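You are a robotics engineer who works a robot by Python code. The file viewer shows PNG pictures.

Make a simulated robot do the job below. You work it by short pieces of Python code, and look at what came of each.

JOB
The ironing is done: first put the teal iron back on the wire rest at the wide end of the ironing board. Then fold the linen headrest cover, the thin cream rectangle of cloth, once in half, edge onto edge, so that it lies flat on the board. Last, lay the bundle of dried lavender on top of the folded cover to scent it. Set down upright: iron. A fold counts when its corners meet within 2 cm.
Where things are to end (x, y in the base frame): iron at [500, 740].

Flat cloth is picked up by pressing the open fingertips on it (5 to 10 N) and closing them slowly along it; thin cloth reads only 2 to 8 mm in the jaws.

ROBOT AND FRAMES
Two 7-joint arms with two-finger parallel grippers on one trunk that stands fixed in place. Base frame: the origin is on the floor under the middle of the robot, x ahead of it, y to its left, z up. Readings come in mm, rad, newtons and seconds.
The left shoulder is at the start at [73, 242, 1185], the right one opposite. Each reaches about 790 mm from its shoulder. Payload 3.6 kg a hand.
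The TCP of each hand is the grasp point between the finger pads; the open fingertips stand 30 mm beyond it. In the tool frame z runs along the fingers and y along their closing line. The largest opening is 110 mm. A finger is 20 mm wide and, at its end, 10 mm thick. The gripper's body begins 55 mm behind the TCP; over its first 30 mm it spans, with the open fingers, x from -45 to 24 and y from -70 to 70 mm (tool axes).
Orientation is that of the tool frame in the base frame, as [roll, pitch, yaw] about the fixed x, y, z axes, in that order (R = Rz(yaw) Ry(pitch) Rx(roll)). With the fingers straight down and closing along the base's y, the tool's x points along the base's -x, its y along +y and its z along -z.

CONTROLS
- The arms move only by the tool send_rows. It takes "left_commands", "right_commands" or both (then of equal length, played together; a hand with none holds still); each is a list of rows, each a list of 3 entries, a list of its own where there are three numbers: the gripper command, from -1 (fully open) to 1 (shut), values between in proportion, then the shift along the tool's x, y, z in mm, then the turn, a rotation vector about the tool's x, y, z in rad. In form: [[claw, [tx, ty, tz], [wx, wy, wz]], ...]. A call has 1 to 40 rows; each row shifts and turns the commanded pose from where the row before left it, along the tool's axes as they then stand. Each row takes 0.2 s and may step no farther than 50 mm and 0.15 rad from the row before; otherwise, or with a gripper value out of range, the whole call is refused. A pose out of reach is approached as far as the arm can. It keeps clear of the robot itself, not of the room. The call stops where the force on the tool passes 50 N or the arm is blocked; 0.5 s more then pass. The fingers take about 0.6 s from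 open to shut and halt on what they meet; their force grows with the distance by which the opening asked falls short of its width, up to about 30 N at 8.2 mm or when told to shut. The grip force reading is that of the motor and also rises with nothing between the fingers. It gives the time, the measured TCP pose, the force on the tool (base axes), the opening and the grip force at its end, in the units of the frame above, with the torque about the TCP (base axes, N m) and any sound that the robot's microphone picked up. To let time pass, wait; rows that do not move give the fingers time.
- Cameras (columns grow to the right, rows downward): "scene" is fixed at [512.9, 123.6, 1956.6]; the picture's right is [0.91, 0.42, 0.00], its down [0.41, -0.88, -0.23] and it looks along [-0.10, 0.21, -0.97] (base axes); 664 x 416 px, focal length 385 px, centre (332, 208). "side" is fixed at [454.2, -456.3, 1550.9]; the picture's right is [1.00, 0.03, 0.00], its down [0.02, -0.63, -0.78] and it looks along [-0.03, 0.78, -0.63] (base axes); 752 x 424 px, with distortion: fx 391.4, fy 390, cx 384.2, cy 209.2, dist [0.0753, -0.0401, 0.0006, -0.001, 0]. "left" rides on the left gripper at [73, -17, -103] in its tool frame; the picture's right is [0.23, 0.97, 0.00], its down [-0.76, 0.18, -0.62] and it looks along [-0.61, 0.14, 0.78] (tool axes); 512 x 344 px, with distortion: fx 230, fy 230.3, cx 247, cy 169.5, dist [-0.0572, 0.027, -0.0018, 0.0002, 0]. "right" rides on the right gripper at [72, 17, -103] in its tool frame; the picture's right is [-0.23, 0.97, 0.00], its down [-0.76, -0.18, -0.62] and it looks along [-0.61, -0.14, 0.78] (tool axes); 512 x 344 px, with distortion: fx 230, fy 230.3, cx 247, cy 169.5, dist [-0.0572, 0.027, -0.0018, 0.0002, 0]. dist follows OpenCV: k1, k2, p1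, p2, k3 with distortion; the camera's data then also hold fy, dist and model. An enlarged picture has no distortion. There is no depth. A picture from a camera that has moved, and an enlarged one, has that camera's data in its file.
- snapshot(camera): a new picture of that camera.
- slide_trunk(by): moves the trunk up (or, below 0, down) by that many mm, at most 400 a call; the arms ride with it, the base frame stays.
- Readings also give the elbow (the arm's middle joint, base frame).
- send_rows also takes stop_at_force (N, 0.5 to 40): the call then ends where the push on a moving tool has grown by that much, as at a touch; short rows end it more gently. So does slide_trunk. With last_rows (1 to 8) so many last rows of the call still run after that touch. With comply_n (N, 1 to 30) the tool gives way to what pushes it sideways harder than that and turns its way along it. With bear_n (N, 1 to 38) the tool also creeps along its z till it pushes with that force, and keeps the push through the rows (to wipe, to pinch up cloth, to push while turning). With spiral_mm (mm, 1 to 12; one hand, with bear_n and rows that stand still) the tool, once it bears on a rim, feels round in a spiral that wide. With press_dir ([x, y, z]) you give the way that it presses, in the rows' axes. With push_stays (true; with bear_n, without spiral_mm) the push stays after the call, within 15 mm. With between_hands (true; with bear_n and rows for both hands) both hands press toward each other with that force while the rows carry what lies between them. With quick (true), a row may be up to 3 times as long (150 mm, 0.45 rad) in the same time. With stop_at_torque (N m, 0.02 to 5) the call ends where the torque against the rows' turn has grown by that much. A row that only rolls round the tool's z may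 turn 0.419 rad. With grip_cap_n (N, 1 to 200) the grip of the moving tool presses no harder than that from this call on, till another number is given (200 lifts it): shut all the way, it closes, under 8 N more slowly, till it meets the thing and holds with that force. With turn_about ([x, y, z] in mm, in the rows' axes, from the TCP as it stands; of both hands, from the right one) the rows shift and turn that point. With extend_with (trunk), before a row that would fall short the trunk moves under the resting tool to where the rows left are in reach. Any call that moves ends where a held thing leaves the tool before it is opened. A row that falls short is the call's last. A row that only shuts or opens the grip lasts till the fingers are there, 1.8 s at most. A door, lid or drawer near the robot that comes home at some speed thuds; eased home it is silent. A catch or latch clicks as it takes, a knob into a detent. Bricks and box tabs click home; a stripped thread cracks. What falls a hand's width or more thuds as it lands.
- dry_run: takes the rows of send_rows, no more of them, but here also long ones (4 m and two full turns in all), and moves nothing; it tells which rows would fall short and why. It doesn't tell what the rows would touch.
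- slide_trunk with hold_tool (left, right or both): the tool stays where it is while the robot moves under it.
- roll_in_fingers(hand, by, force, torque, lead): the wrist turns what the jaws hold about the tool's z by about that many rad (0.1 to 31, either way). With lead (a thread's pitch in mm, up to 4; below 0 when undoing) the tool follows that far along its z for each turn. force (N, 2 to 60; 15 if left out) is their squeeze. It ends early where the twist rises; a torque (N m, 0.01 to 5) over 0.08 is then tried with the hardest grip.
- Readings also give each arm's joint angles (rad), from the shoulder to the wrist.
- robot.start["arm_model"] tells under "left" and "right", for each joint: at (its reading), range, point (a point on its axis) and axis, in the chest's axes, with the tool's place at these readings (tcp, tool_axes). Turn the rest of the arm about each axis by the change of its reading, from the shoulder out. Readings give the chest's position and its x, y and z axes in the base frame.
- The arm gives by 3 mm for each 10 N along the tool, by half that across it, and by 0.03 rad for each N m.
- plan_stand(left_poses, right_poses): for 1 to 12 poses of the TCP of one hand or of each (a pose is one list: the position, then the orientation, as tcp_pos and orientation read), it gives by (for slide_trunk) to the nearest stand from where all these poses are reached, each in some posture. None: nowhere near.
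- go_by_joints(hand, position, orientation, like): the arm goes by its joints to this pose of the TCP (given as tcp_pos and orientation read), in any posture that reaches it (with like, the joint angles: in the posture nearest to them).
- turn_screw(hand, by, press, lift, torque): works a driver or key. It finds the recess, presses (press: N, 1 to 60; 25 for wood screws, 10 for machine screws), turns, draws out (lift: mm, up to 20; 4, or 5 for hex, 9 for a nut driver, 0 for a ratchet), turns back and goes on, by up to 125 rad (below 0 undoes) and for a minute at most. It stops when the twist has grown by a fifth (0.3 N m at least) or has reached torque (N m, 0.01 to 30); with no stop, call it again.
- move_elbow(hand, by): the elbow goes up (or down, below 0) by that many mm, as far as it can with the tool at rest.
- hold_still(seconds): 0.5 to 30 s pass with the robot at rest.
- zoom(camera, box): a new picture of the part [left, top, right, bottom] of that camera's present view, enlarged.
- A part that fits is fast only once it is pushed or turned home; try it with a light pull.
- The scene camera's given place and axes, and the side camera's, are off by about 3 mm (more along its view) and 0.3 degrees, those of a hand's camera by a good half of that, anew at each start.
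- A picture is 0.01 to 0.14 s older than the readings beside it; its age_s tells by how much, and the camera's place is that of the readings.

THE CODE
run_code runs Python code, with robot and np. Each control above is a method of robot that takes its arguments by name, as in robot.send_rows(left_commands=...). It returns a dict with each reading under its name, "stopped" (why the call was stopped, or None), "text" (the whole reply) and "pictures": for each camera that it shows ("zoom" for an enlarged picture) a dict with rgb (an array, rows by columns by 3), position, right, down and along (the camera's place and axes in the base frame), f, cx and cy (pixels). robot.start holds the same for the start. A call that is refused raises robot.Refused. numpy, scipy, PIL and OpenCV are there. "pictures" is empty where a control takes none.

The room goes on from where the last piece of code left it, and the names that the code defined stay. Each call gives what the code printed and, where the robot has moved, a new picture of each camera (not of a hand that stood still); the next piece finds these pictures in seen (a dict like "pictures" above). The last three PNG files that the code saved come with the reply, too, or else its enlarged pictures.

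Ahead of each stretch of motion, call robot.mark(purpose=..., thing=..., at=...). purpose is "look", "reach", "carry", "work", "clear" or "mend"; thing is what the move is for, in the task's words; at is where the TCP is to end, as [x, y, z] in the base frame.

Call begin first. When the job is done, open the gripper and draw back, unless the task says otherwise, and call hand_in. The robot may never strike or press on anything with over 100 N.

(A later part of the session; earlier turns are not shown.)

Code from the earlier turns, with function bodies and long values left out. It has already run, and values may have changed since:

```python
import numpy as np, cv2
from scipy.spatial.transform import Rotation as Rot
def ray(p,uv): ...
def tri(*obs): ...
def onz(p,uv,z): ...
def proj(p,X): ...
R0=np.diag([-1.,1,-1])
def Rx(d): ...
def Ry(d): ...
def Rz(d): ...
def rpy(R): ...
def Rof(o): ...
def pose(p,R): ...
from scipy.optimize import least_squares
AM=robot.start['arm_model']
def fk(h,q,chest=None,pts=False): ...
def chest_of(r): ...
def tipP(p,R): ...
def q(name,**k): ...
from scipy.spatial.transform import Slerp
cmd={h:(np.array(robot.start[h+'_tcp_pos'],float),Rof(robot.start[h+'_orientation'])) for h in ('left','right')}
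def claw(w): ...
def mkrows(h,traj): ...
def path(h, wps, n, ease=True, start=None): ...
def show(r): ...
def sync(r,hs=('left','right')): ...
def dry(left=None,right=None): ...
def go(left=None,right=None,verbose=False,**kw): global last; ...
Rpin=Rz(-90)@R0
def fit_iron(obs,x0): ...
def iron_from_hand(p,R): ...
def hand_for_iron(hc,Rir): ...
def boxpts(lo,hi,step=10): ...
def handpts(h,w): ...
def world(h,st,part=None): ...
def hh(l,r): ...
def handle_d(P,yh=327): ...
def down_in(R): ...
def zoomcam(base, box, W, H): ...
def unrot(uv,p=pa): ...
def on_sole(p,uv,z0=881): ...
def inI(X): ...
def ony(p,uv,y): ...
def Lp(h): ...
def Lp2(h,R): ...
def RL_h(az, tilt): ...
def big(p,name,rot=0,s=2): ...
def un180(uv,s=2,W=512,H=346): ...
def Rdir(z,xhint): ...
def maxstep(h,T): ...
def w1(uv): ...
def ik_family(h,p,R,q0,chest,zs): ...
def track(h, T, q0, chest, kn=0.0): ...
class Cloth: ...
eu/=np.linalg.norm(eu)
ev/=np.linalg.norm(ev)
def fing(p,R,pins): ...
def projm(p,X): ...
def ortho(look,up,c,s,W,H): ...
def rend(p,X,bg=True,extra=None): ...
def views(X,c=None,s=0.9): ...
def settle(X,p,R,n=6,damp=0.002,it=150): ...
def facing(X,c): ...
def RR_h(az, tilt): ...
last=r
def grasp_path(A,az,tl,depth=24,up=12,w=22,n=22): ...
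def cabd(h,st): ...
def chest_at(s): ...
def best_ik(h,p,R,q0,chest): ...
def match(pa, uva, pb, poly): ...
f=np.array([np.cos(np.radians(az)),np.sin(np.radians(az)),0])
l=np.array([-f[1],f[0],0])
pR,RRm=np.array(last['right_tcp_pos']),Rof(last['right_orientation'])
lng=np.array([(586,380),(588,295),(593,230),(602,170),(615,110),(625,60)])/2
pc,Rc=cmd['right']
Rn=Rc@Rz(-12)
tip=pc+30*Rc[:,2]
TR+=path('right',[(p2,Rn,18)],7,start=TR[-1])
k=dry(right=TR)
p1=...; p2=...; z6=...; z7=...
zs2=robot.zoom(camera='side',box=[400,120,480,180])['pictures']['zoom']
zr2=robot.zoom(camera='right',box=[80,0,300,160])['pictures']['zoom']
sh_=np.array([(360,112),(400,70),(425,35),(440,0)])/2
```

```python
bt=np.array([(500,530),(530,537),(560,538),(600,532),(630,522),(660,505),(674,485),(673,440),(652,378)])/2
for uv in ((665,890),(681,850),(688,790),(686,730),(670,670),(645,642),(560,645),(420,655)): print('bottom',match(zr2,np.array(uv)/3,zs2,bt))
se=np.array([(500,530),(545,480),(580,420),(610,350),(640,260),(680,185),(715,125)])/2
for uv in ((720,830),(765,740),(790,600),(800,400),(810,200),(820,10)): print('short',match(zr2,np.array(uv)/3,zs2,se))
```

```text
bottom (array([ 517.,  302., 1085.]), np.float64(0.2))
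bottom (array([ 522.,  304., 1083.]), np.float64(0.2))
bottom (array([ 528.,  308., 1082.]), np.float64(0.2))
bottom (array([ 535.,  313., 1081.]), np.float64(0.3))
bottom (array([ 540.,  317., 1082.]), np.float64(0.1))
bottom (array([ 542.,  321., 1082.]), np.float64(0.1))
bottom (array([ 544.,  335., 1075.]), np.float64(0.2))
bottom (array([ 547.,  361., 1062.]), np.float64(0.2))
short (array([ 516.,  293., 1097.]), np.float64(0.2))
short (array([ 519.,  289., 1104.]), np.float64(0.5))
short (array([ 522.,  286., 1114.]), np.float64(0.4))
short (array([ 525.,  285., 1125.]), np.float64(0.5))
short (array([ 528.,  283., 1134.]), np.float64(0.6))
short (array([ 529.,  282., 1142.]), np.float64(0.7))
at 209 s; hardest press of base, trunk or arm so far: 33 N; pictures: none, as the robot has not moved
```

```python
C0=np.array([511,299.8,1085.5])
pc,Rc=cmd['right'];tip=pc+30*Rc[:,2]
def planC(C0,az,tl,roll,depth=22):
    Rg=RR_h(az,tl)@Rz(roll);f=np.array([np.cos(np.radians(az)),np.sin(np.radians(az)),0]);l=np.array([-f[1],f[0],0])
    E=C0-1.5*f-7*l+[0,0,14]
    return Rg,tipP(E-20*Rg[:,2],Rg),tipP(E+depth*Rg[:,2],Rg)
best=None
for az,tl in ((35,76),(35,72),(40,76),(40,72),(45,74),(35,68)):
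    Rg,pre,gp=planC(C0,az,tl,10)
    Rm=Slerp([0,1],Rot.from_matrix([Rc,Rg]))(0.5).as_matrix()
    T1=path('right',[(tipP(tip+np.array([-52,-20,8]),Rm),Rm,22),(pre,Rg,24)],12)
    T2=path('right',[(gp,Rg,24)],6,start=T1[-1])
    k=robot.dry_run(right_commands=mkrows('right',T1+T2));ok='every row' in k['text']
    print(az,tl,ok,pre,gp,round(min(hh((cmd['left'][0],cmd['left'][1],0),b) for b in (T1+T2)[::3])))
    if ok and best is None:best=(az,tl,T1,gp)
az,tl,T1,gp=best
robot.mark(purpose='reach',thing='linen headrest cover',at=[float(x) for x in gp])
r=go(right=T1)
r=robot.hold_still(seconds=0.6)
zs2=robot.zoom(camera='side',box=[390,125,470,185])['pictures']['zoom']
zr2=robot.zoom(camera='right',box=[150,30,370,190])['pictures']['zoom']
big(zs2,'a.png');big(zr2,'b.png',0,3)
```

```text
35 76 True [ 474.   265.4 1111.6] [ 507.4  288.8 1101.4] 93
35 72 True [ 474.8  265.9 1115. ] [ 507.6  288.8 1102. ] 81
40 76 True [ 477.2  262.3 1111.6] [ 508.4  288.5 1101.4] 89
40 72 True [ 477.9  262.9 1115. ] [ 508.5  288.6 1102. ] 78
45 74 True [ 480.9  259.8 1113.3] [ 509.5  288.4 1101.7] 81
35 68 True [ 475.8  266.6 1118.2] [ 507.7  289.  1102.5] 71
stopped: None t 211.8
left [539.7, 262.0, 1301.9] [-2.851, 0.606, -2.082] F [-0.1, 0.4, -1.3] T [0.04, 0.02, 0.02] open 1.5 grip 30.0 elbow [291.3, 390.7, 1293.9] q [-0.475, 2.559, 1.538, 1.408, 2.581, -2.585, 2.686]
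right [474.9, 264.6, 1111.8] [-2.528, -1.274, -0.025] F [-0.2, -0.3, 0.5] T [-0.04, -0.05, 0.02] open 23.5 grip 0.1 elbow [361.3, -117.6, 1229.9] q [2.344, -0.311, -1.724, 1.599, -2.871, 1.337, 1.593]
chest [88.3, 0.8, 1093.8] [[0.9698, -0.0001, -0.244], [0.0, 1.0, -0.0002], [0.244, 0.0002, 0.9698]] [-204.0, 559.0]
at 213 s; hardest press of base, trunk or arm so far: 33 N; pictures: scene, right, side, a.png, b.png
```

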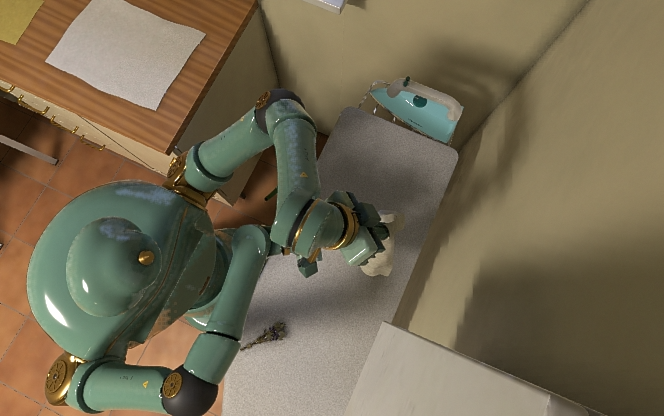

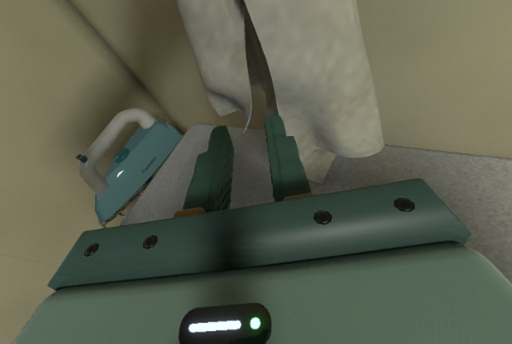

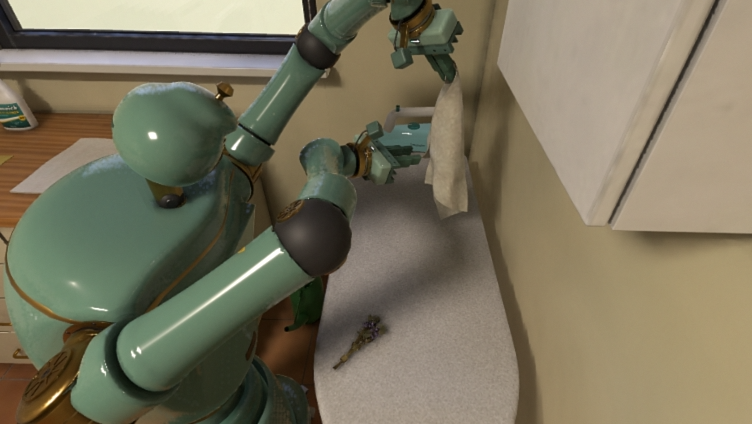

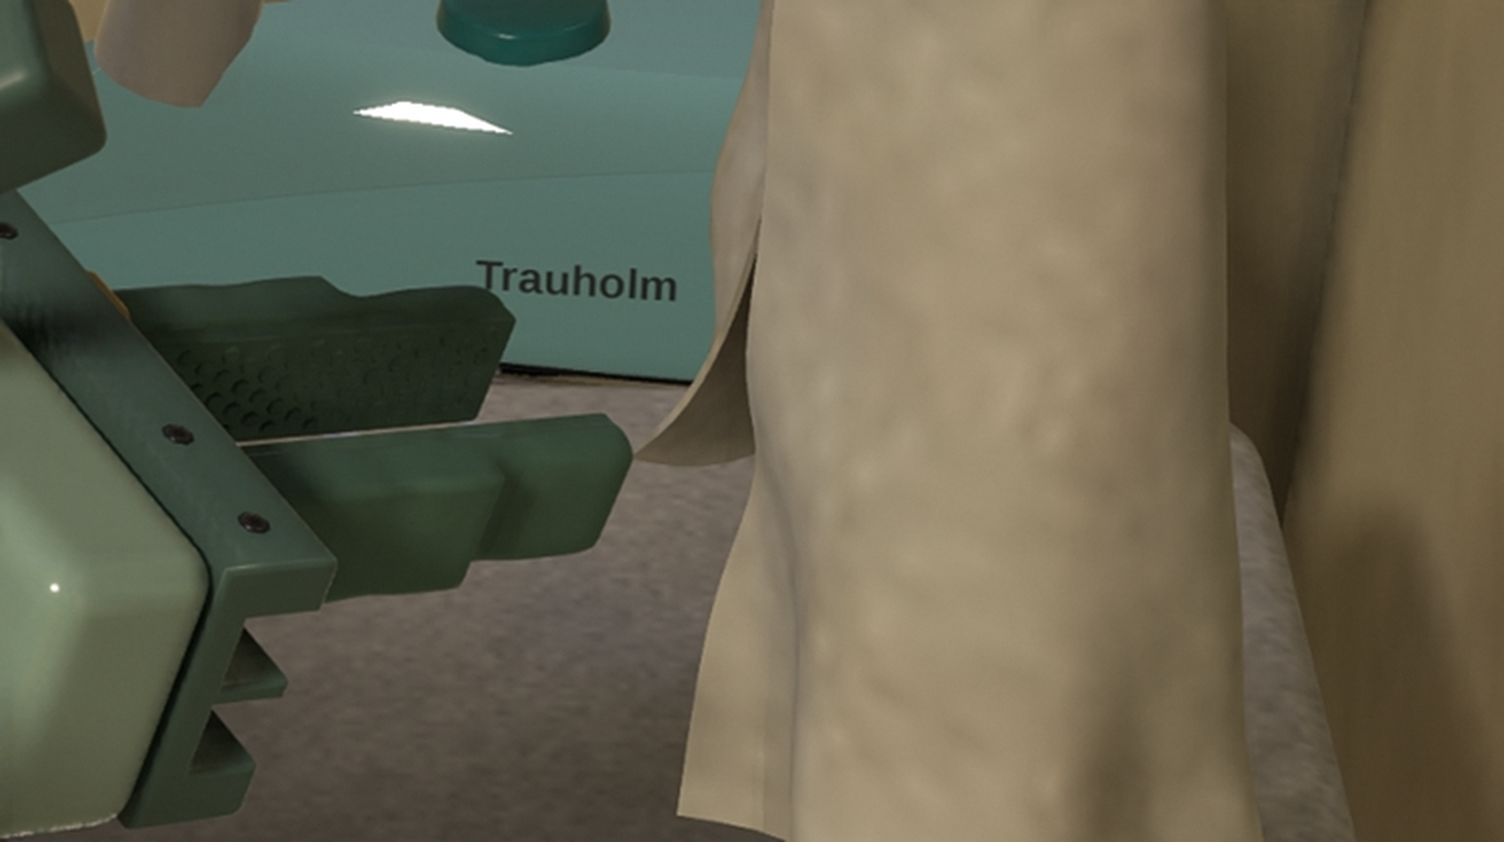

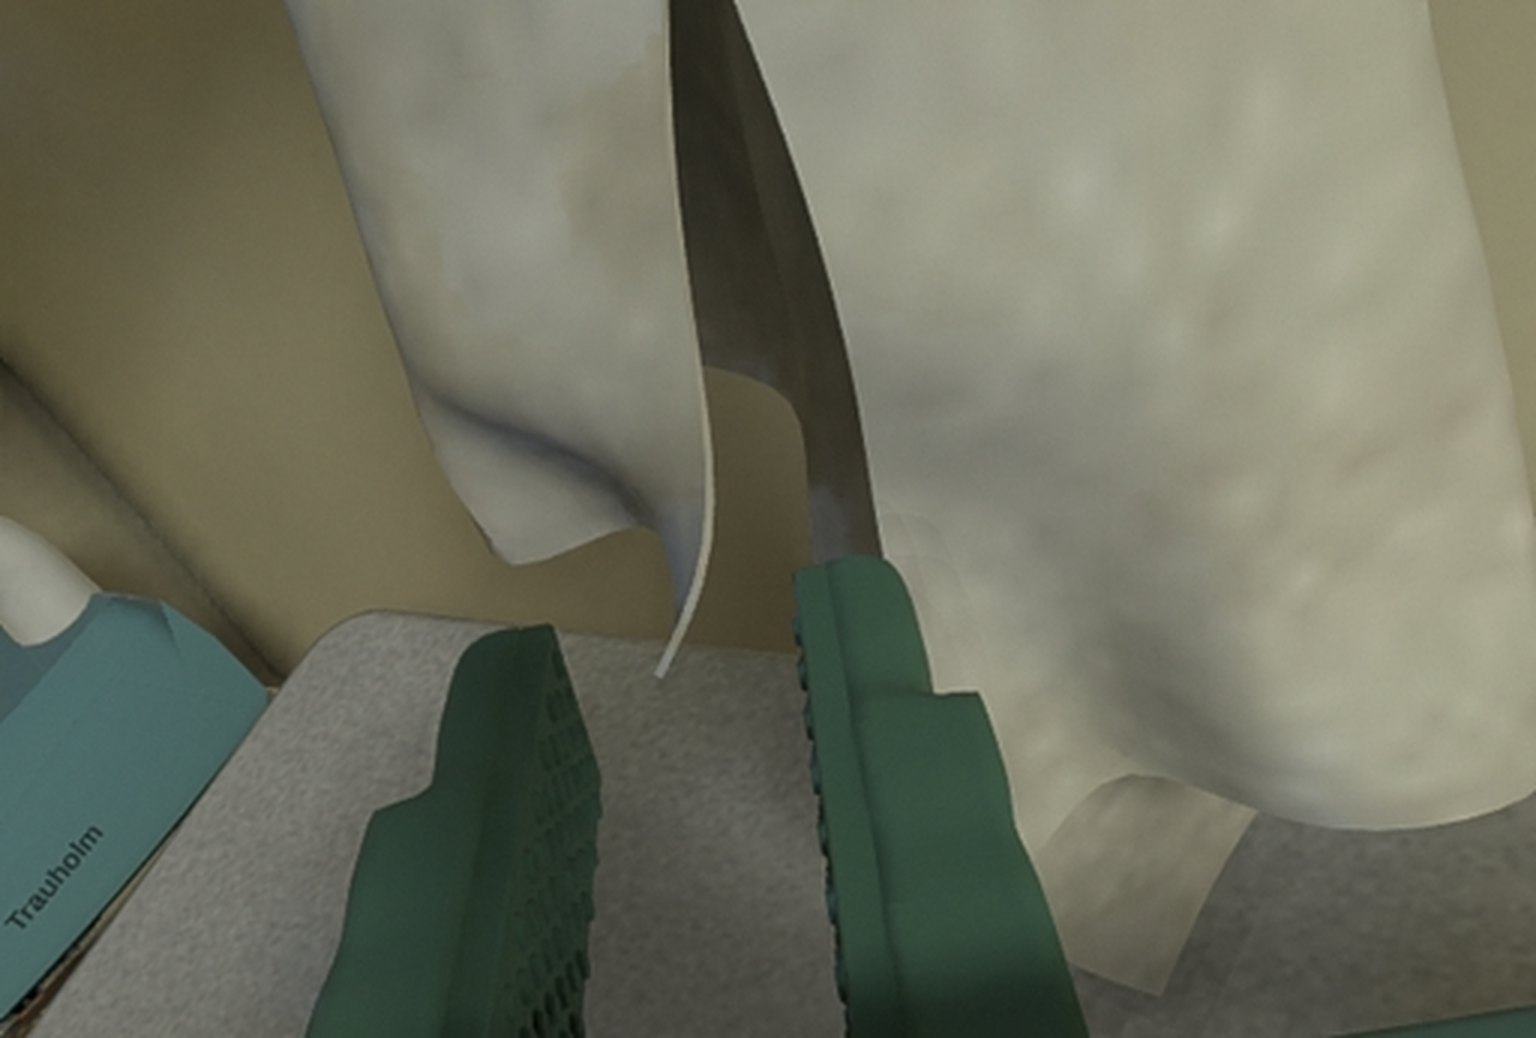

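```python
pR,RRm=np.array(r['right_tcp_pos']),Rof(r['right_orientation'])
C_,e=tri((zs2,(634/2,457/2)),(zr2,(660/3,677/3)));print(C_,e,RRm.T@(C_-pR))
se=np.array([(634,457),(675,415),(710,360),(740,290),(760,225)])/2
for uv in ((690,605),(708,540),(710,450),(695,330),(682,220)):
    P,e=match(zr2,np.array(uv)/3,zs2,se);print('short',P,e,(RRm.T@(P-pR)).round(1))
le=np.array([(678,815),(690,720),(705,630),(735,550),(757,470),(748,380),(752,280)])/2
for uv in ((882,555),(868,460),(848,350),(820,240)):
    P,e=match(zr2,np.array(uv)/3,zs2,le);print('long',P,e,(RRm.T@(P-pR)).round(1))
```

```text
[ 512.   304.5 1083.8] [1.4 1.4] [-15.9  -8.7  58.5]
short [ 514.  296. 1094.] 0.1 [-5.5 -2.3 52.9]
short [ 518.  292. 1101.] 0.2 [ 2.4  2.  52.2]
short [ 521.  289. 1111.] 0.1 [12.9  4.4 50.6]
short [ 525.  287. 1124.] 0.5 [26.5  6.  49.6]
short [ 527.  285. 1135.] 0.1 [37.6  6.8 47.4]
long [ 528.  278. 1089.] 0.6 [-6.  20.9 55.3]
long [ 529.  276. 1103.] 0.5 [ 7.7 20.8 51.7]
long [ 527.  271. 1119.] 0.3 [22.4 21.2 43.5]
long [ 526.  269. 1132.] 0.5 [34.6 20.1 38.5]
at 213 s; hardest press of base, trunk or arm so far: 33 N; pictures: none, as the robot has not moved
```

```python
pc,Rc=cmd['right'];Rn=Rc@Rz(8)
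gp=pc+Rc@np.array([-2.5,-0.5,45])
TR=path('right',[(pc+Rc@np.array([-2.5,-0.5,14]),Rn,20),(gp,Rn,20)],8)
k=dry(right=TR)
if 'every row' in k['text']:
    r=go(right=TR)
zs2=robot.zoom(camera='side',box=[390,125,470,185])['pictures']['zoom']
zr2=robot.zoom(camera='right',box=[150,30,370,190])['pictures']['zoom']
big(zs2,'a.png');big(zr2,'b.png',0,3)
```

```text
every row is in reach
stopped: None t 214.5
left [539.7, 261.8, 1302.6] [-2.851, 0.606, -2.082] F [0.1, -0.3, 0.6] T [0.06, 0.05, -0.04] open 1.5 grip 30.0 elbow [293.2, 388.6, 1293.5] q [-0.468, 2.56, 1.536, 1.403, 2.587, -2.588, 2.686]
right [510.2, 291.0, 1099.3] [-2.246, -1.179, -0.326] F [0.0, 0.6, -0.6] T [0.0, 0.02, 0.02] open 20.4 grip 0.1 elbow [359.3, -99.0, 1203.9] q [2.269, -0.382, -1.756, 1.393, -2.852, 1.211, 1.702]
chest [89.2, 0.7, 1091.6] [[0.9691, -0.0001, -0.2465], [0.0, 1.0, -0.0002], [0.2465, 0.0002, 0.9691]] [-204.0, 559.0]
at 215 s; hardest press of base, trunk or arm so far: 33 N; pictures: scene, right, side, a.png, b.png
```

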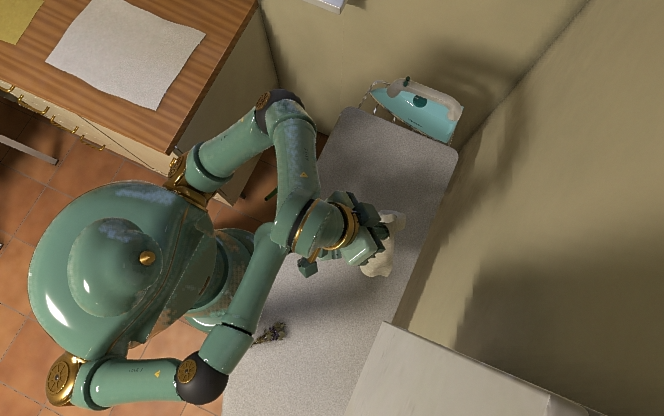

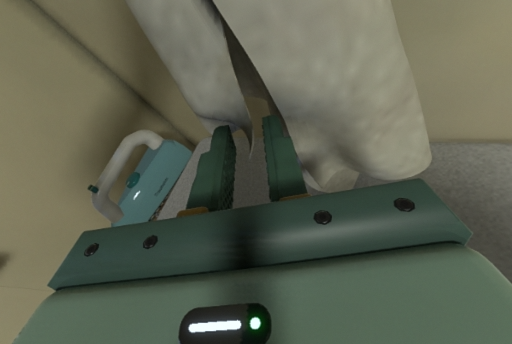

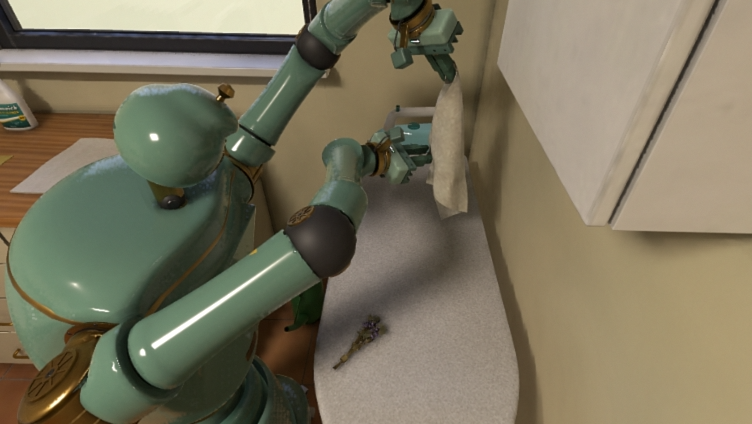

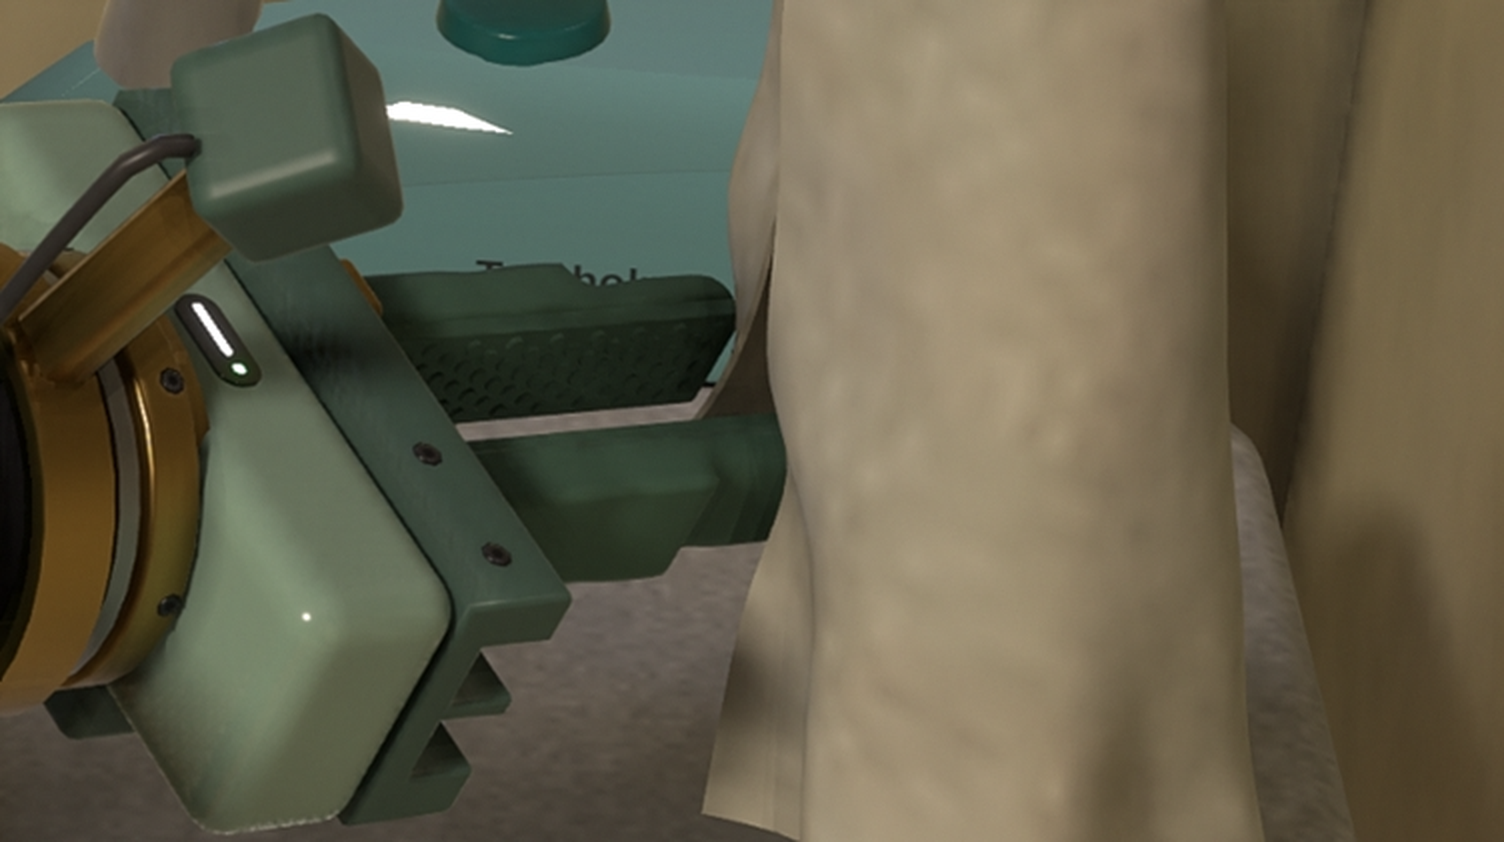

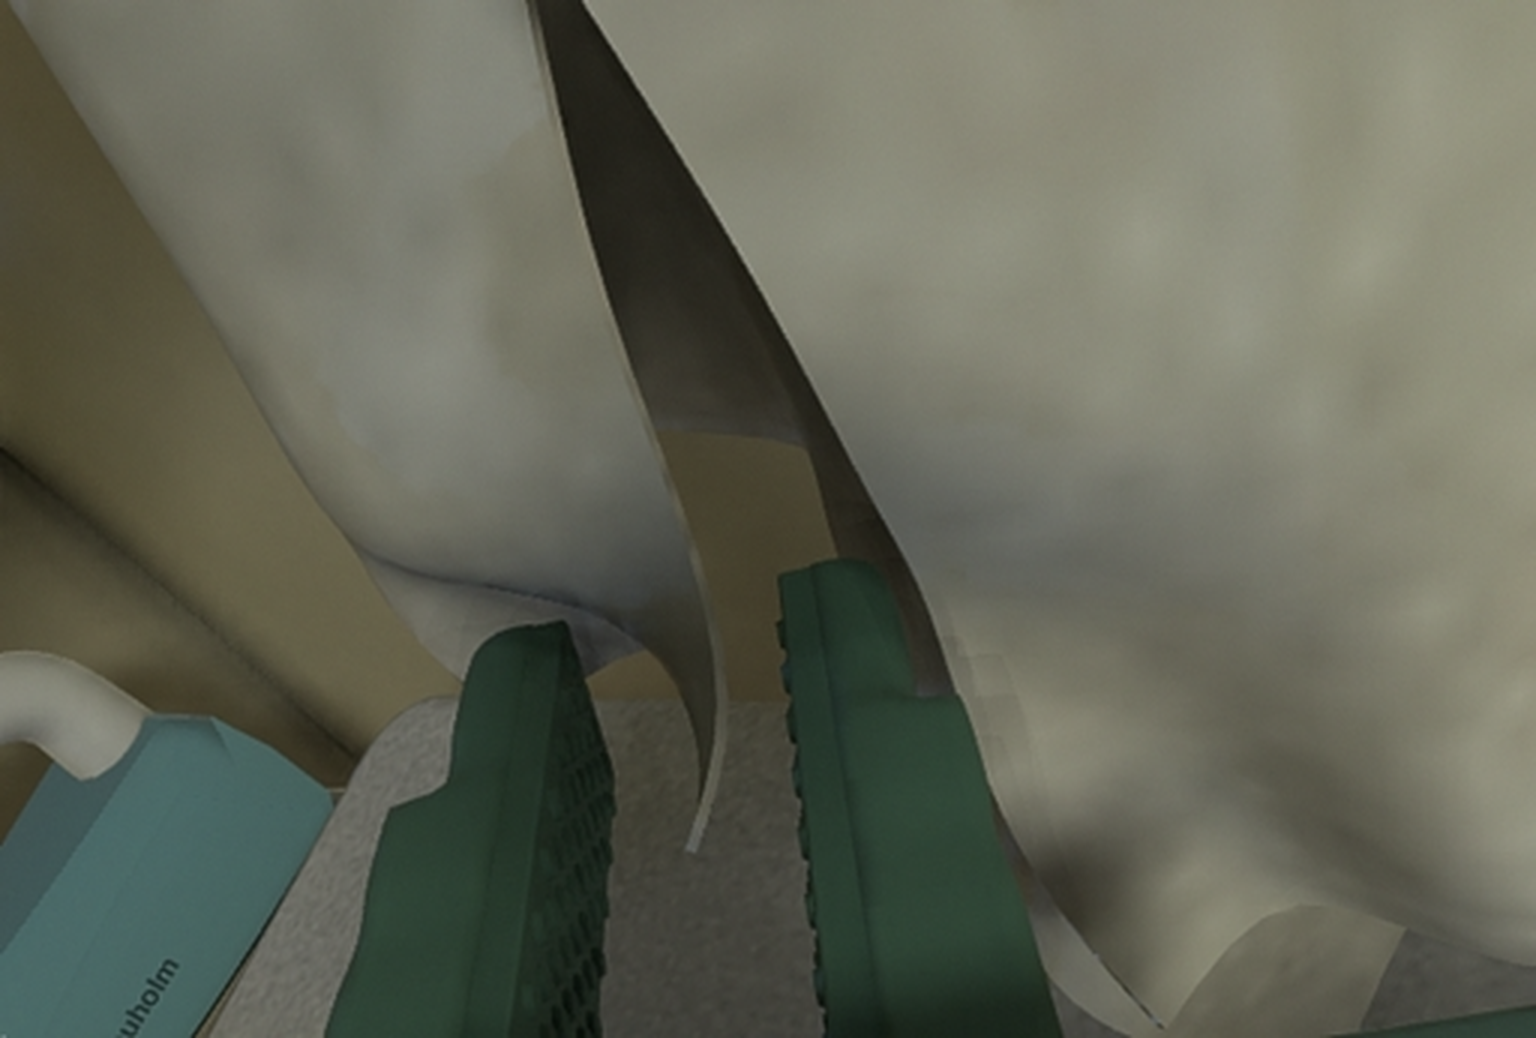

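```python
pR,RRm=np.array(r['right_tcp_pos']),Rof(r['right_orientation'])
se=np.array([(650,460),(675,440),(697,415),(720,380),(745,325),(765,270),(773,230)])/2
dep=[]
for uv in ((692,850),(712,780),(722,710),(712,610),(685,520),(655,430)):
    P,e=match(zr2,np.array(uv)/3,zs2,se);t=RRm.T@(P-pR);print('short',P,e,t.round(1));dep.append(t)
if dep[2][2]<18:
    pc,Rc=cmd['right']
    TR=path('right',[(pc+Rc@np.array([0,0,3]),Rc,0)],4,ease=False);TR+=[TR[-1]]*3
    r=go(right=TR)
    zs2=robot.zoom(camera='side',box=[390,125,470,185])['pictures']['zoom']
    zr2=robot.zoom(camera='right',box=[150,30,370,190])['pictures']['zoom']
    big(zs2,'a.png');big(zr2,'b.png',0,3)
```

```text
short [ 513.  298. 1087.] 6.8 [-11.2  -0.7   9. ]
short [ 517.  292. 1095.] 0.2 [-1.6  3.7  7. ]
short [ 520.  289. 1101.] 0.3 [5.4 5.9 6.3]
short [ 523.  286. 1110.] 0.3 [15.1  7.1  4.9]
short [ 526.  285. 1118.] 0.4 [23.7  7.   4.8]
short [ 528.  284. 1126.] 0.3 [32.   6.4  3.9]
stopped: None t 216.8
left [539.5, 261.9, 1302.6] [-2.851, 0.606, -2.082] F [0.8, -0.3, -0.3] T [0.01, 0.04, -0.05] open 1.5 grip 29.9 elbow [293.2, 388.6, 1293.5] q [-0.468, 2.56, 1.536, 1.403, 2.587, -2.588, 2.686]
right [512.9, 290.9, 1098.5] [-2.251, -1.178, -0.322] F [0.0, 0.1, 0.7] T [-0.03, 0.03, -0.01] open 1.9 grip 29.9 elbow [359.9, -94.5, 1202.3] q [2.262, -0.387, -1.756, 1.379, -2.85, 1.203, 1.696]
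chest [89.1, 0.8, 1091.6] [[0.9692, -0.0001, -0.2463], [0.0, 1.0, -0.0002], [0.2463, 0.0002, 0.9692]] [-204.0, 559.0]
at 217 s; hardest press of base, trunk or arm so far: 33 N; pictures: scene, right, side, a.png, b.png
```

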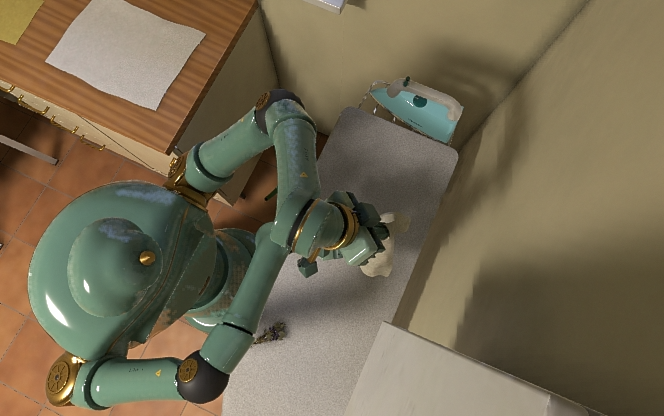

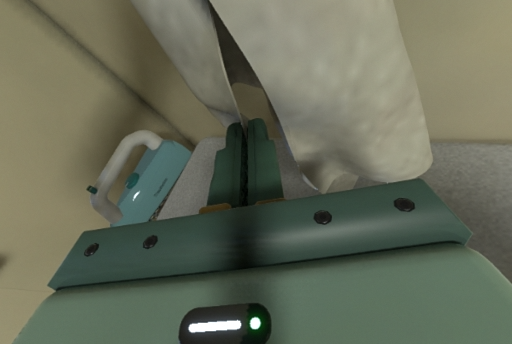

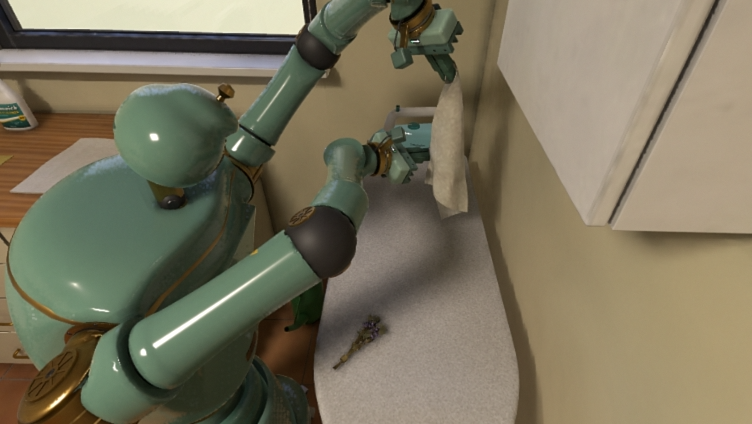

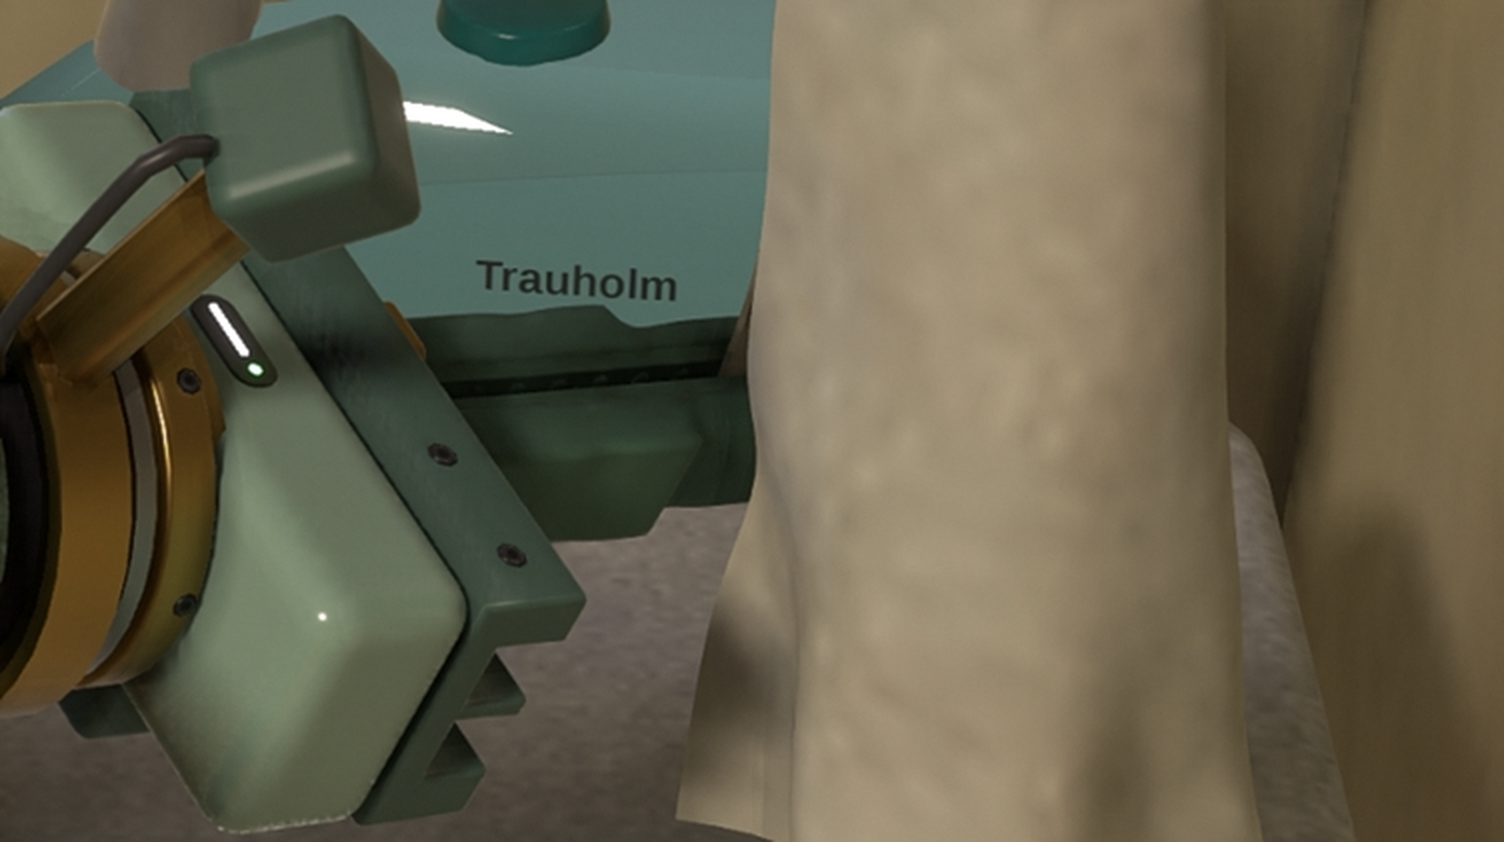

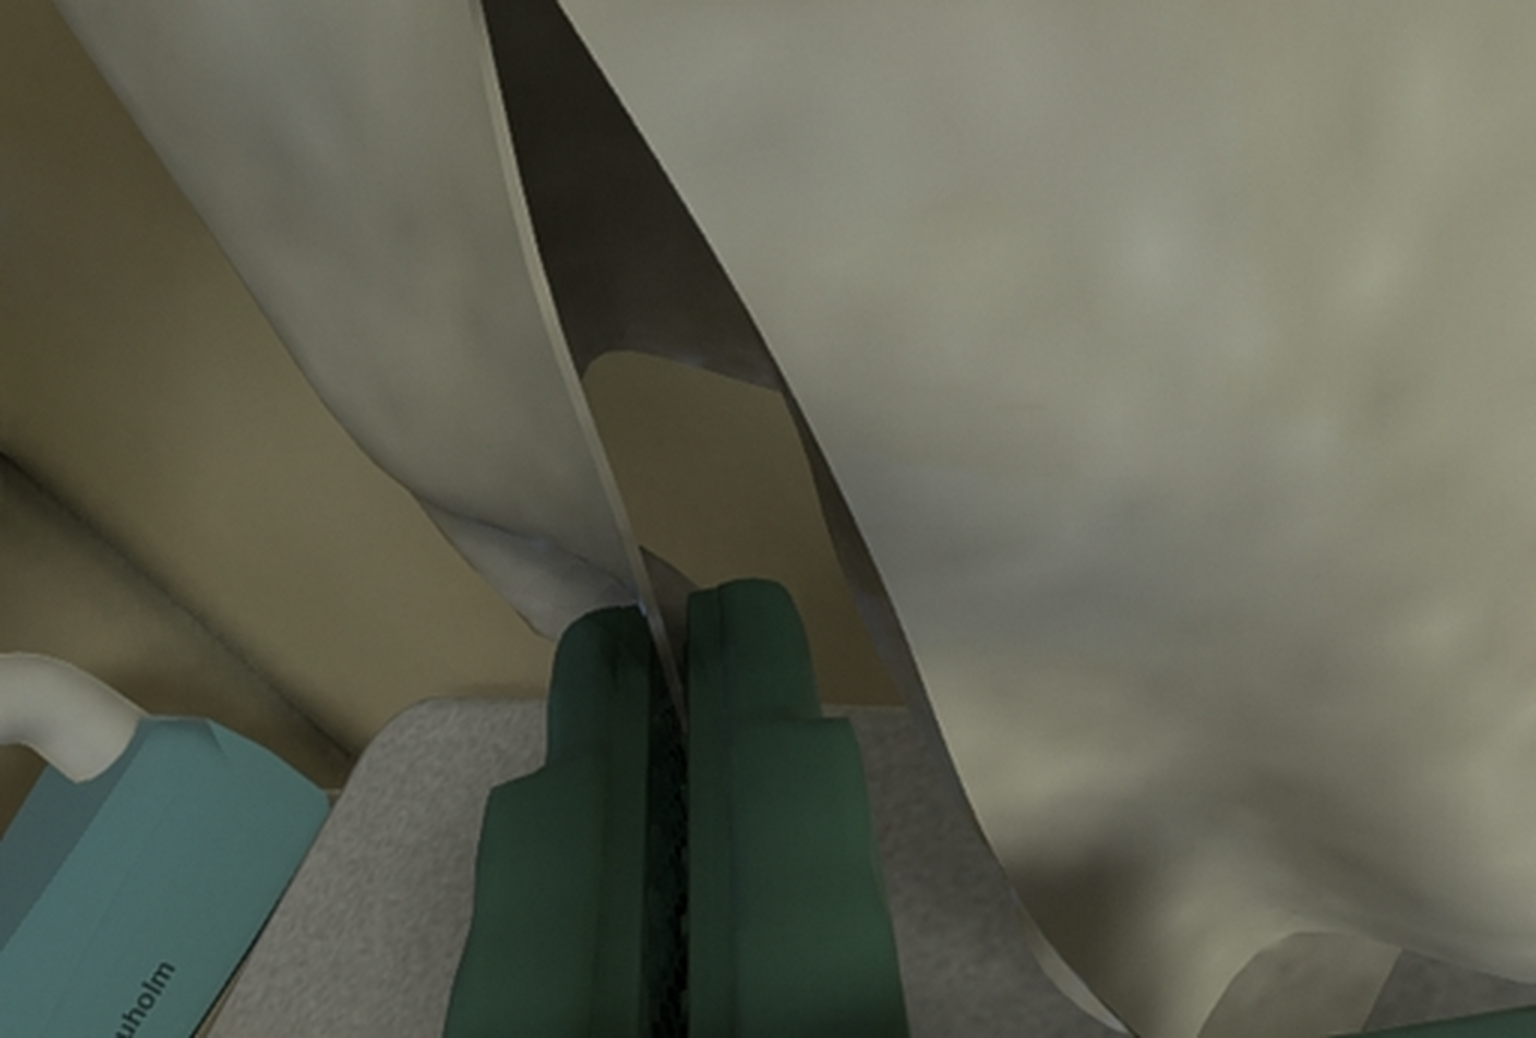

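```python
sync(last)
cL=np.array([17,0,20.]);cR=np.array([-13,0,13.])
def Rproj(Ri,z):
    z=np.array(z,float);z/=np.linalg.norm(z);ax=np.cross(Ri[:,2],z);s_=np.linalg.norm(ax)
    if s_<1e-9:return Ri
    return Rot.from_rotvec(ax/s_*np.arctan2(s_,Ri[:,2]@z)).as_matrix()@Ri
def idealL(phi):
    u=np.array([np.sin(np.radians(phi)),0,-np.cos(np.radians(phi))]);v=np.array([0,-1.,0])
    return np.c_[u,v,np.cross(u,v)]@np.c_[eu,ev,np.cross(eu,ev)].T
def idealR(phi):
    u=np.array([np.sin(np.radians(phi)),0,-np.cos(np.radians(phi))]);x=np.array([0,1.,0]);return np.c_[x,np.cross(u,x),u]
def atc(h,c,R,w=0):return (np.array(c,float)-R@(cL if h=='left' else cR),R,w)
def cor(h,st):return st[0]+st[1]@(cL if h=='left' else cR)
print(np.round(AM['left']['axis'],2).tolist(),np.round(AM['left']['at'],2))
qL=np.array(last['left_joint angles']);qR=np.array(last['right_joint angles']);ch=chest_of(last)
rng=np.array(AM['left']['range']);rs=np.random.RandomState(0)
def all_ik(h,p,R,chest,n=25):
    out=[]
    for k in range(n):
        q,e,m=best_ik(h,p,R,rs.uniform(rng[:,0],rng[:,1]),chest)
        if e<1 and not any(np.abs(q-o[0]).max()<0.3 for o in out):out.append((q,m,fk(h,q,chest,True)[2][3]))
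    return out
for nm,c,phi,z in (('hang',(420,342,1215),0,(0.2,-0.7,-0.68)),('hang2',(420,342,1215),30,(0.3,-0.6,-0.7)),('far',(660,342,1000),0,(0.45,-0.6,-0.65)),('far2',(660,342,1000),45,(0.45,-0.6,-0.65)),('final',(455,342,895),90,(-0.2,-0.5,-0.84))):
    R=Rproj(idealL(phi),z);st=atc('left',c,R);print(nm,'x',R[:,0],'eu',R@eu,'ev',R@ev)
    for q,m,el in all_ik('left',st[0],R,ch):print('   ',q,round(m,2),el.round(0))
```

```text
[[0.0, -1.0, -0.0], [0.93, 0.0, -0.37], [0.03, -1.0, 0.08], [0.57, -0.05, -0.82], [-0.76, 0.36, -0.54], [-0.93, -0.02, 0.37], [-0.15, -0.0, 0.99]] [-0.4  1.5  1.   2.   2.8 -2.7  1.6]
hang x [ 0.1 -0.7  0.7] eu [-0.2  0.9 -0.4] ev [ 0.1 -0.4 -0.9]
    [ 0.4  2.   0.4  1.6 -1.   1.9 -1.6] 0.61 [ 119.  528. 1215.]
    [ 2.3  1.4 -1.2  1.6 -1.5  2.2 -1.4] 0.66 [ 182.  543. 1134.]
    [ 3.  -0.1  2.   1.6 -1.  -2.7  1.9] 0.0 [ 248.  242. 1367.]
    [ 1.6  1.1 -0.2  1.6 -2.9 -2.8 -2.3] 0.0 [ 261.  516. 1081.]
    [ 0.5  2.4 -0.1  1.6 -2.6 -1.7  2.2] 0.2 [  91.  463. 1308.]
    [ 3.  -0.1  2.   1.6 -0.2  2.8  2.7] 0.01 [ 250.  241. 1366.]
hang2 x [-0.4 -0.8  0.5] eu [ 0.2  1.  -0.2] ev [ 0.4 -0.2 -0.9]
    [ 0.5  2.4 -0.2  1.7 -2.7 -1.6  1.6] 0.15 [  77.  453. 1317.]
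    [ 2.9 -0.2  1.9  1.7 -0.   2.7  2.2] 0.04 [ 256.  215. 1362.]
    [ 2.3  1.4 -1.1  1.7 -1.6  2.2 -1.9] 0.69 [ 183.  542. 1137.]
    [ 0.3  1.9  0.5  1.7 -1.2  1.8 -2. ] 0.68 [ 124.  534. 1199.]
    [ 2.9 -0.2  1.9  1.7 -1.  -2.6  1.2] 0.04 [ 256.  216. 1362.]
far x [ 0.3 -0.6  0.8] eu [-0.5  0.8 -0.4] ev [ 0.3 -0.3 -0.9]
    [ 1.7  1.1 -1.3  1.3 -1.5  1.3 -1.3] 1.2 [ 276.  506. 1075.]
    [-1.   2.1  1.1  1.3  2.7 -1.1  2.3] 0.13 [ 271.  505. 1135.]
    [-0.5  2.4  0.1  1.3 -2.6 -1.   1.7] 0.13 [ 296.  442. 1238.]
    [ 1.7  1.1 -1.2  1.3  2.4 -1.3  2.6] 0.41 [ 276.  506. 1074.]
    [ 2.2 -0.1  2.   1.3 -0.6 -2.1  1.7] 0.32 [ 405.  243. 1188.]
    [-0.7  2.2  0.6  1.3 -0.5  1.  -1.6] 0.37 [ 277.  486. 1188.]
far2 x [-0.5 -0.8  0.4] eu [ 0.3  1.  -0.1] ev [ 0.6 -0.2 -0.7]
    [ 1.3  0.8 -0.3  1.2  2.1 -1.9  1.9] 0.79 [321. 452. 993.]
    [ 2.1 -0.1  1.9  1.2  1.2  2.2  2.5] 0.33 [ 410.  246. 1169.]
    [ 2.2 -0.1  2.   1.2 -0.5 -2.1  0.8] 0.34 [ 407.  251. 1180.]
    [ 1.7  1.  -1.2  1.2 -1.5  1.4 -2.3] 0.7 [ 291.  496. 1070.]
    [-0.8  2.2  0.8  1.2 -0.7  1.1 -2.5] 0.37 [ 287.  486. 1170.]
    [-0.6  2.4  0.2  1.2 -2.6 -1.   0.8] 0.12 [ 305.  439. 1231.]
final x [-0.9  0.4 -0. ] eu [ 0.9 -0.1  0.4] ev [ 0.2 -0.6 -0.8]
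    [ 2.2 -0.2  2.2  1.6  0.5  2.   0.9] 0.22 [ 398.  208. 1201.]
    [ 1.4  1.2 -1.1  1.6 -1.8  2.   2.5] 0.49 [ 237.  525. 1045.]
    [ 2.2 -0.2  2.2  1.6 -1.4 -2.  -1. ] 0.22 [ 398.  208. 1201.]
    [ 1.4  1.2 -1.   1.6  2.7 -2.   0.7] 0.18 [ 237.  524. 1042.]
    [-0.5  2.2  0.4  1.6 -0.9  1.4  2.4] 0.38 [ 259.  492. 1202.]
    [-0.5  2.5 -0.   1.6 -2.8 -1.3 -0.4] 0.04 [ 293.  427. 1260.]
at 217 s; hardest press of base, trunk or arm so far: 33 N; pictures: none, as the robot has not moved
```

```python
def fkf(h,q,chest):
    m=AMf[h];Rm=np.eye(3);t=np.zeros(3)
    for i in range(7):
        K=m['K'][i];a=q[i]-m['at'][i];Ri=np.eye(3)+np.sin(a)*K+(1-np.cos(a))*m['K2'][i];p=m['p'][i]
        t=t+Rm@(p-Ri@p);Rm=Rm@Ri
    return chest[0]+chest[1]@(Rm@m['tcp']+t),chest[1]@Rm@m['Rt']
AMf={}
for h in ('left','right'):
    m=AM[h];ax=[np.array(a)/np.linalg.norm(a) for a in m['axis']];K=[np.array([[0,-a[2],a[1]],[a[2],0,-a[0]],[-a[1],a[0],0]]) for a in ax]
    AMf[h]=dict(K=K,K2=[k@k for k in K],ax=ax,at=np.array(m['at']),p=[np.array(p,float) for p in m['point']],tcp=np.array(m['tcp'],float),Rt=np.array(m['tool_axes']).T)
def fkj(h,q,chest):
    m=AMf[h];Rm=chest[1].copy();t=chest[0].copy();A=[];P=[]
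    for i in range(7):
        p=m['p'][i];A.append(Rm@m['ax'][i]);P.append(Rm@p+t)
        a=q[i]-m['at'][i];Ri=np.eye(3)+np.sin(a)*m['K'][i]+(1-np.cos(a))*m['K2'][i]
        t=t+Rm@(p-Ri@p);Rm=Rm@Ri
    pos=Rm@m['tcp']+t;A=np.array(A);P=np.array(P)
    return pos,Rm@m['Rt'],np.vstack([np.cross(A,pos-P).T,200*A.T]),P
def ikb(h,p,R,q0,chest,lo,hi):
    def res(q):
        pp,RR,J,P=fkj(h,q,chest);return np.r_[pp-p,200*cv2.Rodrigues(RR@R.T)[0].ravel(),0.05*(q-q0)]
    def jac(q):return np.vstack([fkj(h,q,chest)[2],0.05*np.eye(7)])
    s=least_squares(res,np.clip(q0,lo+1e-3,hi-1e-3),jac,bounds=(lo,hi),max_nfev=60)
    return s.x,np.abs(s.fun[:6]).max()
def Rzpsi(zx,zy,psi):
    z=np.array([zx,zy,-np.sqrt(max(1e-6,1-zx*zx-zy*zy))]);return Rproj(Rz(psi-180)@R0,z)
lo=rng[:,0].copy()+0.03;hi=rng[:,1].copy()-0.03;lo[1]=1.6;lo[4]=0;hi[5]=0
for nm,c,psi in (('hang',(450,342,1215),250),('hang',(450,342,1215),210),('far',(650,342,1010),230),('final',(470,342,897),180)):
    print(nm,psi,'rows zy, cols zx -0.4..0.9')
    for zy in (0.4,0.2,0,-0.2,-0.4,-0.6):
        s=''
        for zx in (-0.4,-0.2,0,0.2,0.4,0.6,0.75,0.9):
            if zx*zx+zy*zy>0.99:s+='  -';continue
            R=Rzpsi(zx,zy,psi);st=atc('left',c,R)
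            e=min(ikb('left',st[0],R,np.array(q0),ch,lo,hi)[1] for q0 in ([-0.5,2.3,1,1.5,2.6,-2,1.5],[-1,2.0,1.3,1.3,2.7,-1.2,1.5]))
            s+='  #' if e<1.5 else '  .'
        print('%5.1f'%zy,s)
k=robot.dry_run(left_commands=[[1,[0,0,1],[0,0,0]]]);print({a:b for a,b in k.items() if a!='pictures'})
```

```text
hang 250 rows zy, cols zx -0.4..0.9
  0.4   .  .  .  #  #  #  #  .
  0.2   .  .  .  .  #  #  #  #
  0.0   .  .  .  .  #  #  #  #
 -0.2   .  .  .  .  #  #  #  #
 -0.4   .  .  .  .  .  #  #  #
 -0.6   .  .  .  .  .  #  #  -
hang 210 rows zy, cols zx -0.4..0.9
  0.4   .  .  .  #  #  #  #  .
  0.2   .  .  .  .  #  #  #  #
  0.0   .  .  .  .  #  #  #  #
 -0.2   .  .  .  .  #  #  #  #
 -0.4   .  .  .  .  .  #  #  #
 -0.6   .  .  .  .  .  #  #  -
far 230 rows zy, cols zx -0.4..0.9
  0.4   .  .  .  #  #  #  #  #
  0.2   .  .  .  #  #  #  #  #
  0.0   .  .  .  #  #  #  #  #
 -0.2   .  .  .  #  #  #  #  #
 -0.4   .  .  .  #  #  #  #  #
 -0.6   .  .  .  #  #  #  #  -
final 180 rows zy, cols zx -0.4..0.9
  0.4   #  #  #  #  #  #  .  .
  0.2   #  #  #  #  #  #  .  .
  0.0   #  #  #  #  #  #  .  .
 -0.2   #  #  #  #  #  #  #  #
 -0.4   .  #  #  #  #  #  #  #
 -0.6   .  .  #  #  #  #  #  -
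{'stopped': None, 'text': 'every row is in reach', 'every row is in reach': ''}
at 217 s; hardest press of base, trunk or arm so far: 33 N; pictures: scene, side
```

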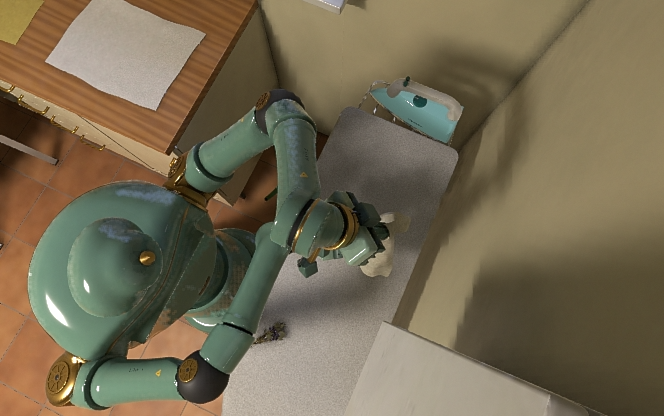

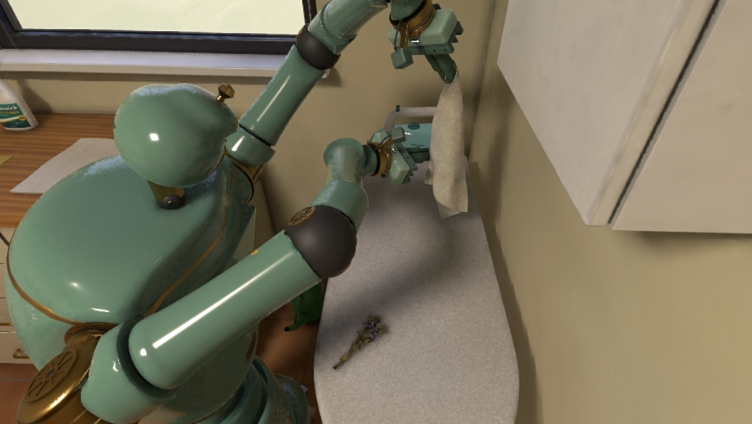

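```python
def RRz(zx,zy): return Rproj(Rpin,np.array([zx,zy,-np.sqrt(1-zx*zx-zy*zy)]))
def seq(h,wps,ns,start=None):
    T=[];st=start
    for w,n in zip(wps,ns):
        T+=path(h,[w],n,ease=False,start=st);st=T[-1]
    return T
def rep(**kw):
    k=robot.dry_run(**{h+'_commands':mkrows(h,T) for h,T in kw.items()});return k['text'][:260].replace('\n',' ')
for zh,ps in (((0.62,-0.5),260),((0.7,-0.45),260),((0.7,-0.3),255),((0.6,-0.3),250),((0.75,-0.5),270)):
  for zf in ((-0.15,-0.5),(0.1,-0.5)):
    W=[atc('left',(470,342,1215),Rzpsi(*zh,ps)),atc('left',(650,342,1010),Rzpsi(0.5,-0.55,245)),atc('left',(560,342,1000),Rzpsi(0.25,-0.5,210)),atc('left',(470,342,897),Rzpsi(*zf,180))]
    print('L',zh,ps,zf,rep(left=seq('left',W,(14,10,7,8))))
for zh in ((0.55,0.15),(0.4,0.3),(0.7,0.1),(0.3,0.45)):
    W=[atc('right',(450,200,1130),Rproj(RR_h(60,60),RR_h(60,60)[:,2])),atc('right',(470,85,1215),RRz(*zh)),atc('right',(650,85,1010),RRz(0.65,0.1)),atc('right',(560,85,1000),RRz(0.6,0.05)),atc('right',(470,85,897),RRz(0.65,0))]
    T=seq('right',W,(7,8,10,7,8));print('R',zh,rep(right=T))
    E=track('right',T,qR,ch,0.7);print([E[i][0].round(0).tolist() for i in (6,14,24,31,39)])
```

```text
L (0.62, -0.5) 260 (-0.15, -0.5) every row is in reach
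L (0.62, -0.5) 260 (0.1, -0.5) every row is in reach
L (0.7, -0.45) 260 (-0.15, -0.5) every row is in reach
L (0.7, -0.45) 260 (0.1, -0.5) every row is in reach
L (0.7, -0.3) 255 (-0.15, -0.5) every row is in reach
L (0.7, -0.3) 255 (0.1, -0.5) every row is in reach
L (0.6, -0.3) 250 (-0.15, -0.5) every row is in reach
L (0.6, -0.3) 250 (0.1, -0.5) every row is in reach
L (0.75, -0.5) 270 (-0.15, -0.5) every row is in reach
L (0.75, -0.5) 270 (0.1, -0.5) every row is in reach
R (0.55, 0.15) every row is in reach
[[369.0, -236.0, 1260.0], [293.0, -211.0, 1338.0], [395.0, -182.0, 1199.0], [386.0, -190.0, 1223.0], [389.0, -150.0, 1192.0]]
R (0.4, 0.3) every row is in reach
[[369.0, -236.0, 1260.0], [317.0, -234.0, 1320.0], [394.0, -182.0, 1200.0], [385.0, -190.0, 1224.0], [389.0, -150.0, 1192.0]]
R (0.7, 0.1) every row is in reach
[[369.0, -236.0, 1260.0], [276.0, -207.0, 1349.0], [395.0, -182.0, 1199.0], [386.0, -190.0, 1223.0], [389.0, -150.0, 1192.0]]
R (0.3, 0.45) every row is in reach
[[369.0, -236.0, 1260.0], [336.0, -260.0, 1301.0], [393.0, -181.0, 1202.0], [384.0, -190.0, 1226.0], [388.0, -149.0, 1193.0]]
at 217 s; hardest press of base, trunk or arm so far: 33 N; pictures: scene, side
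```

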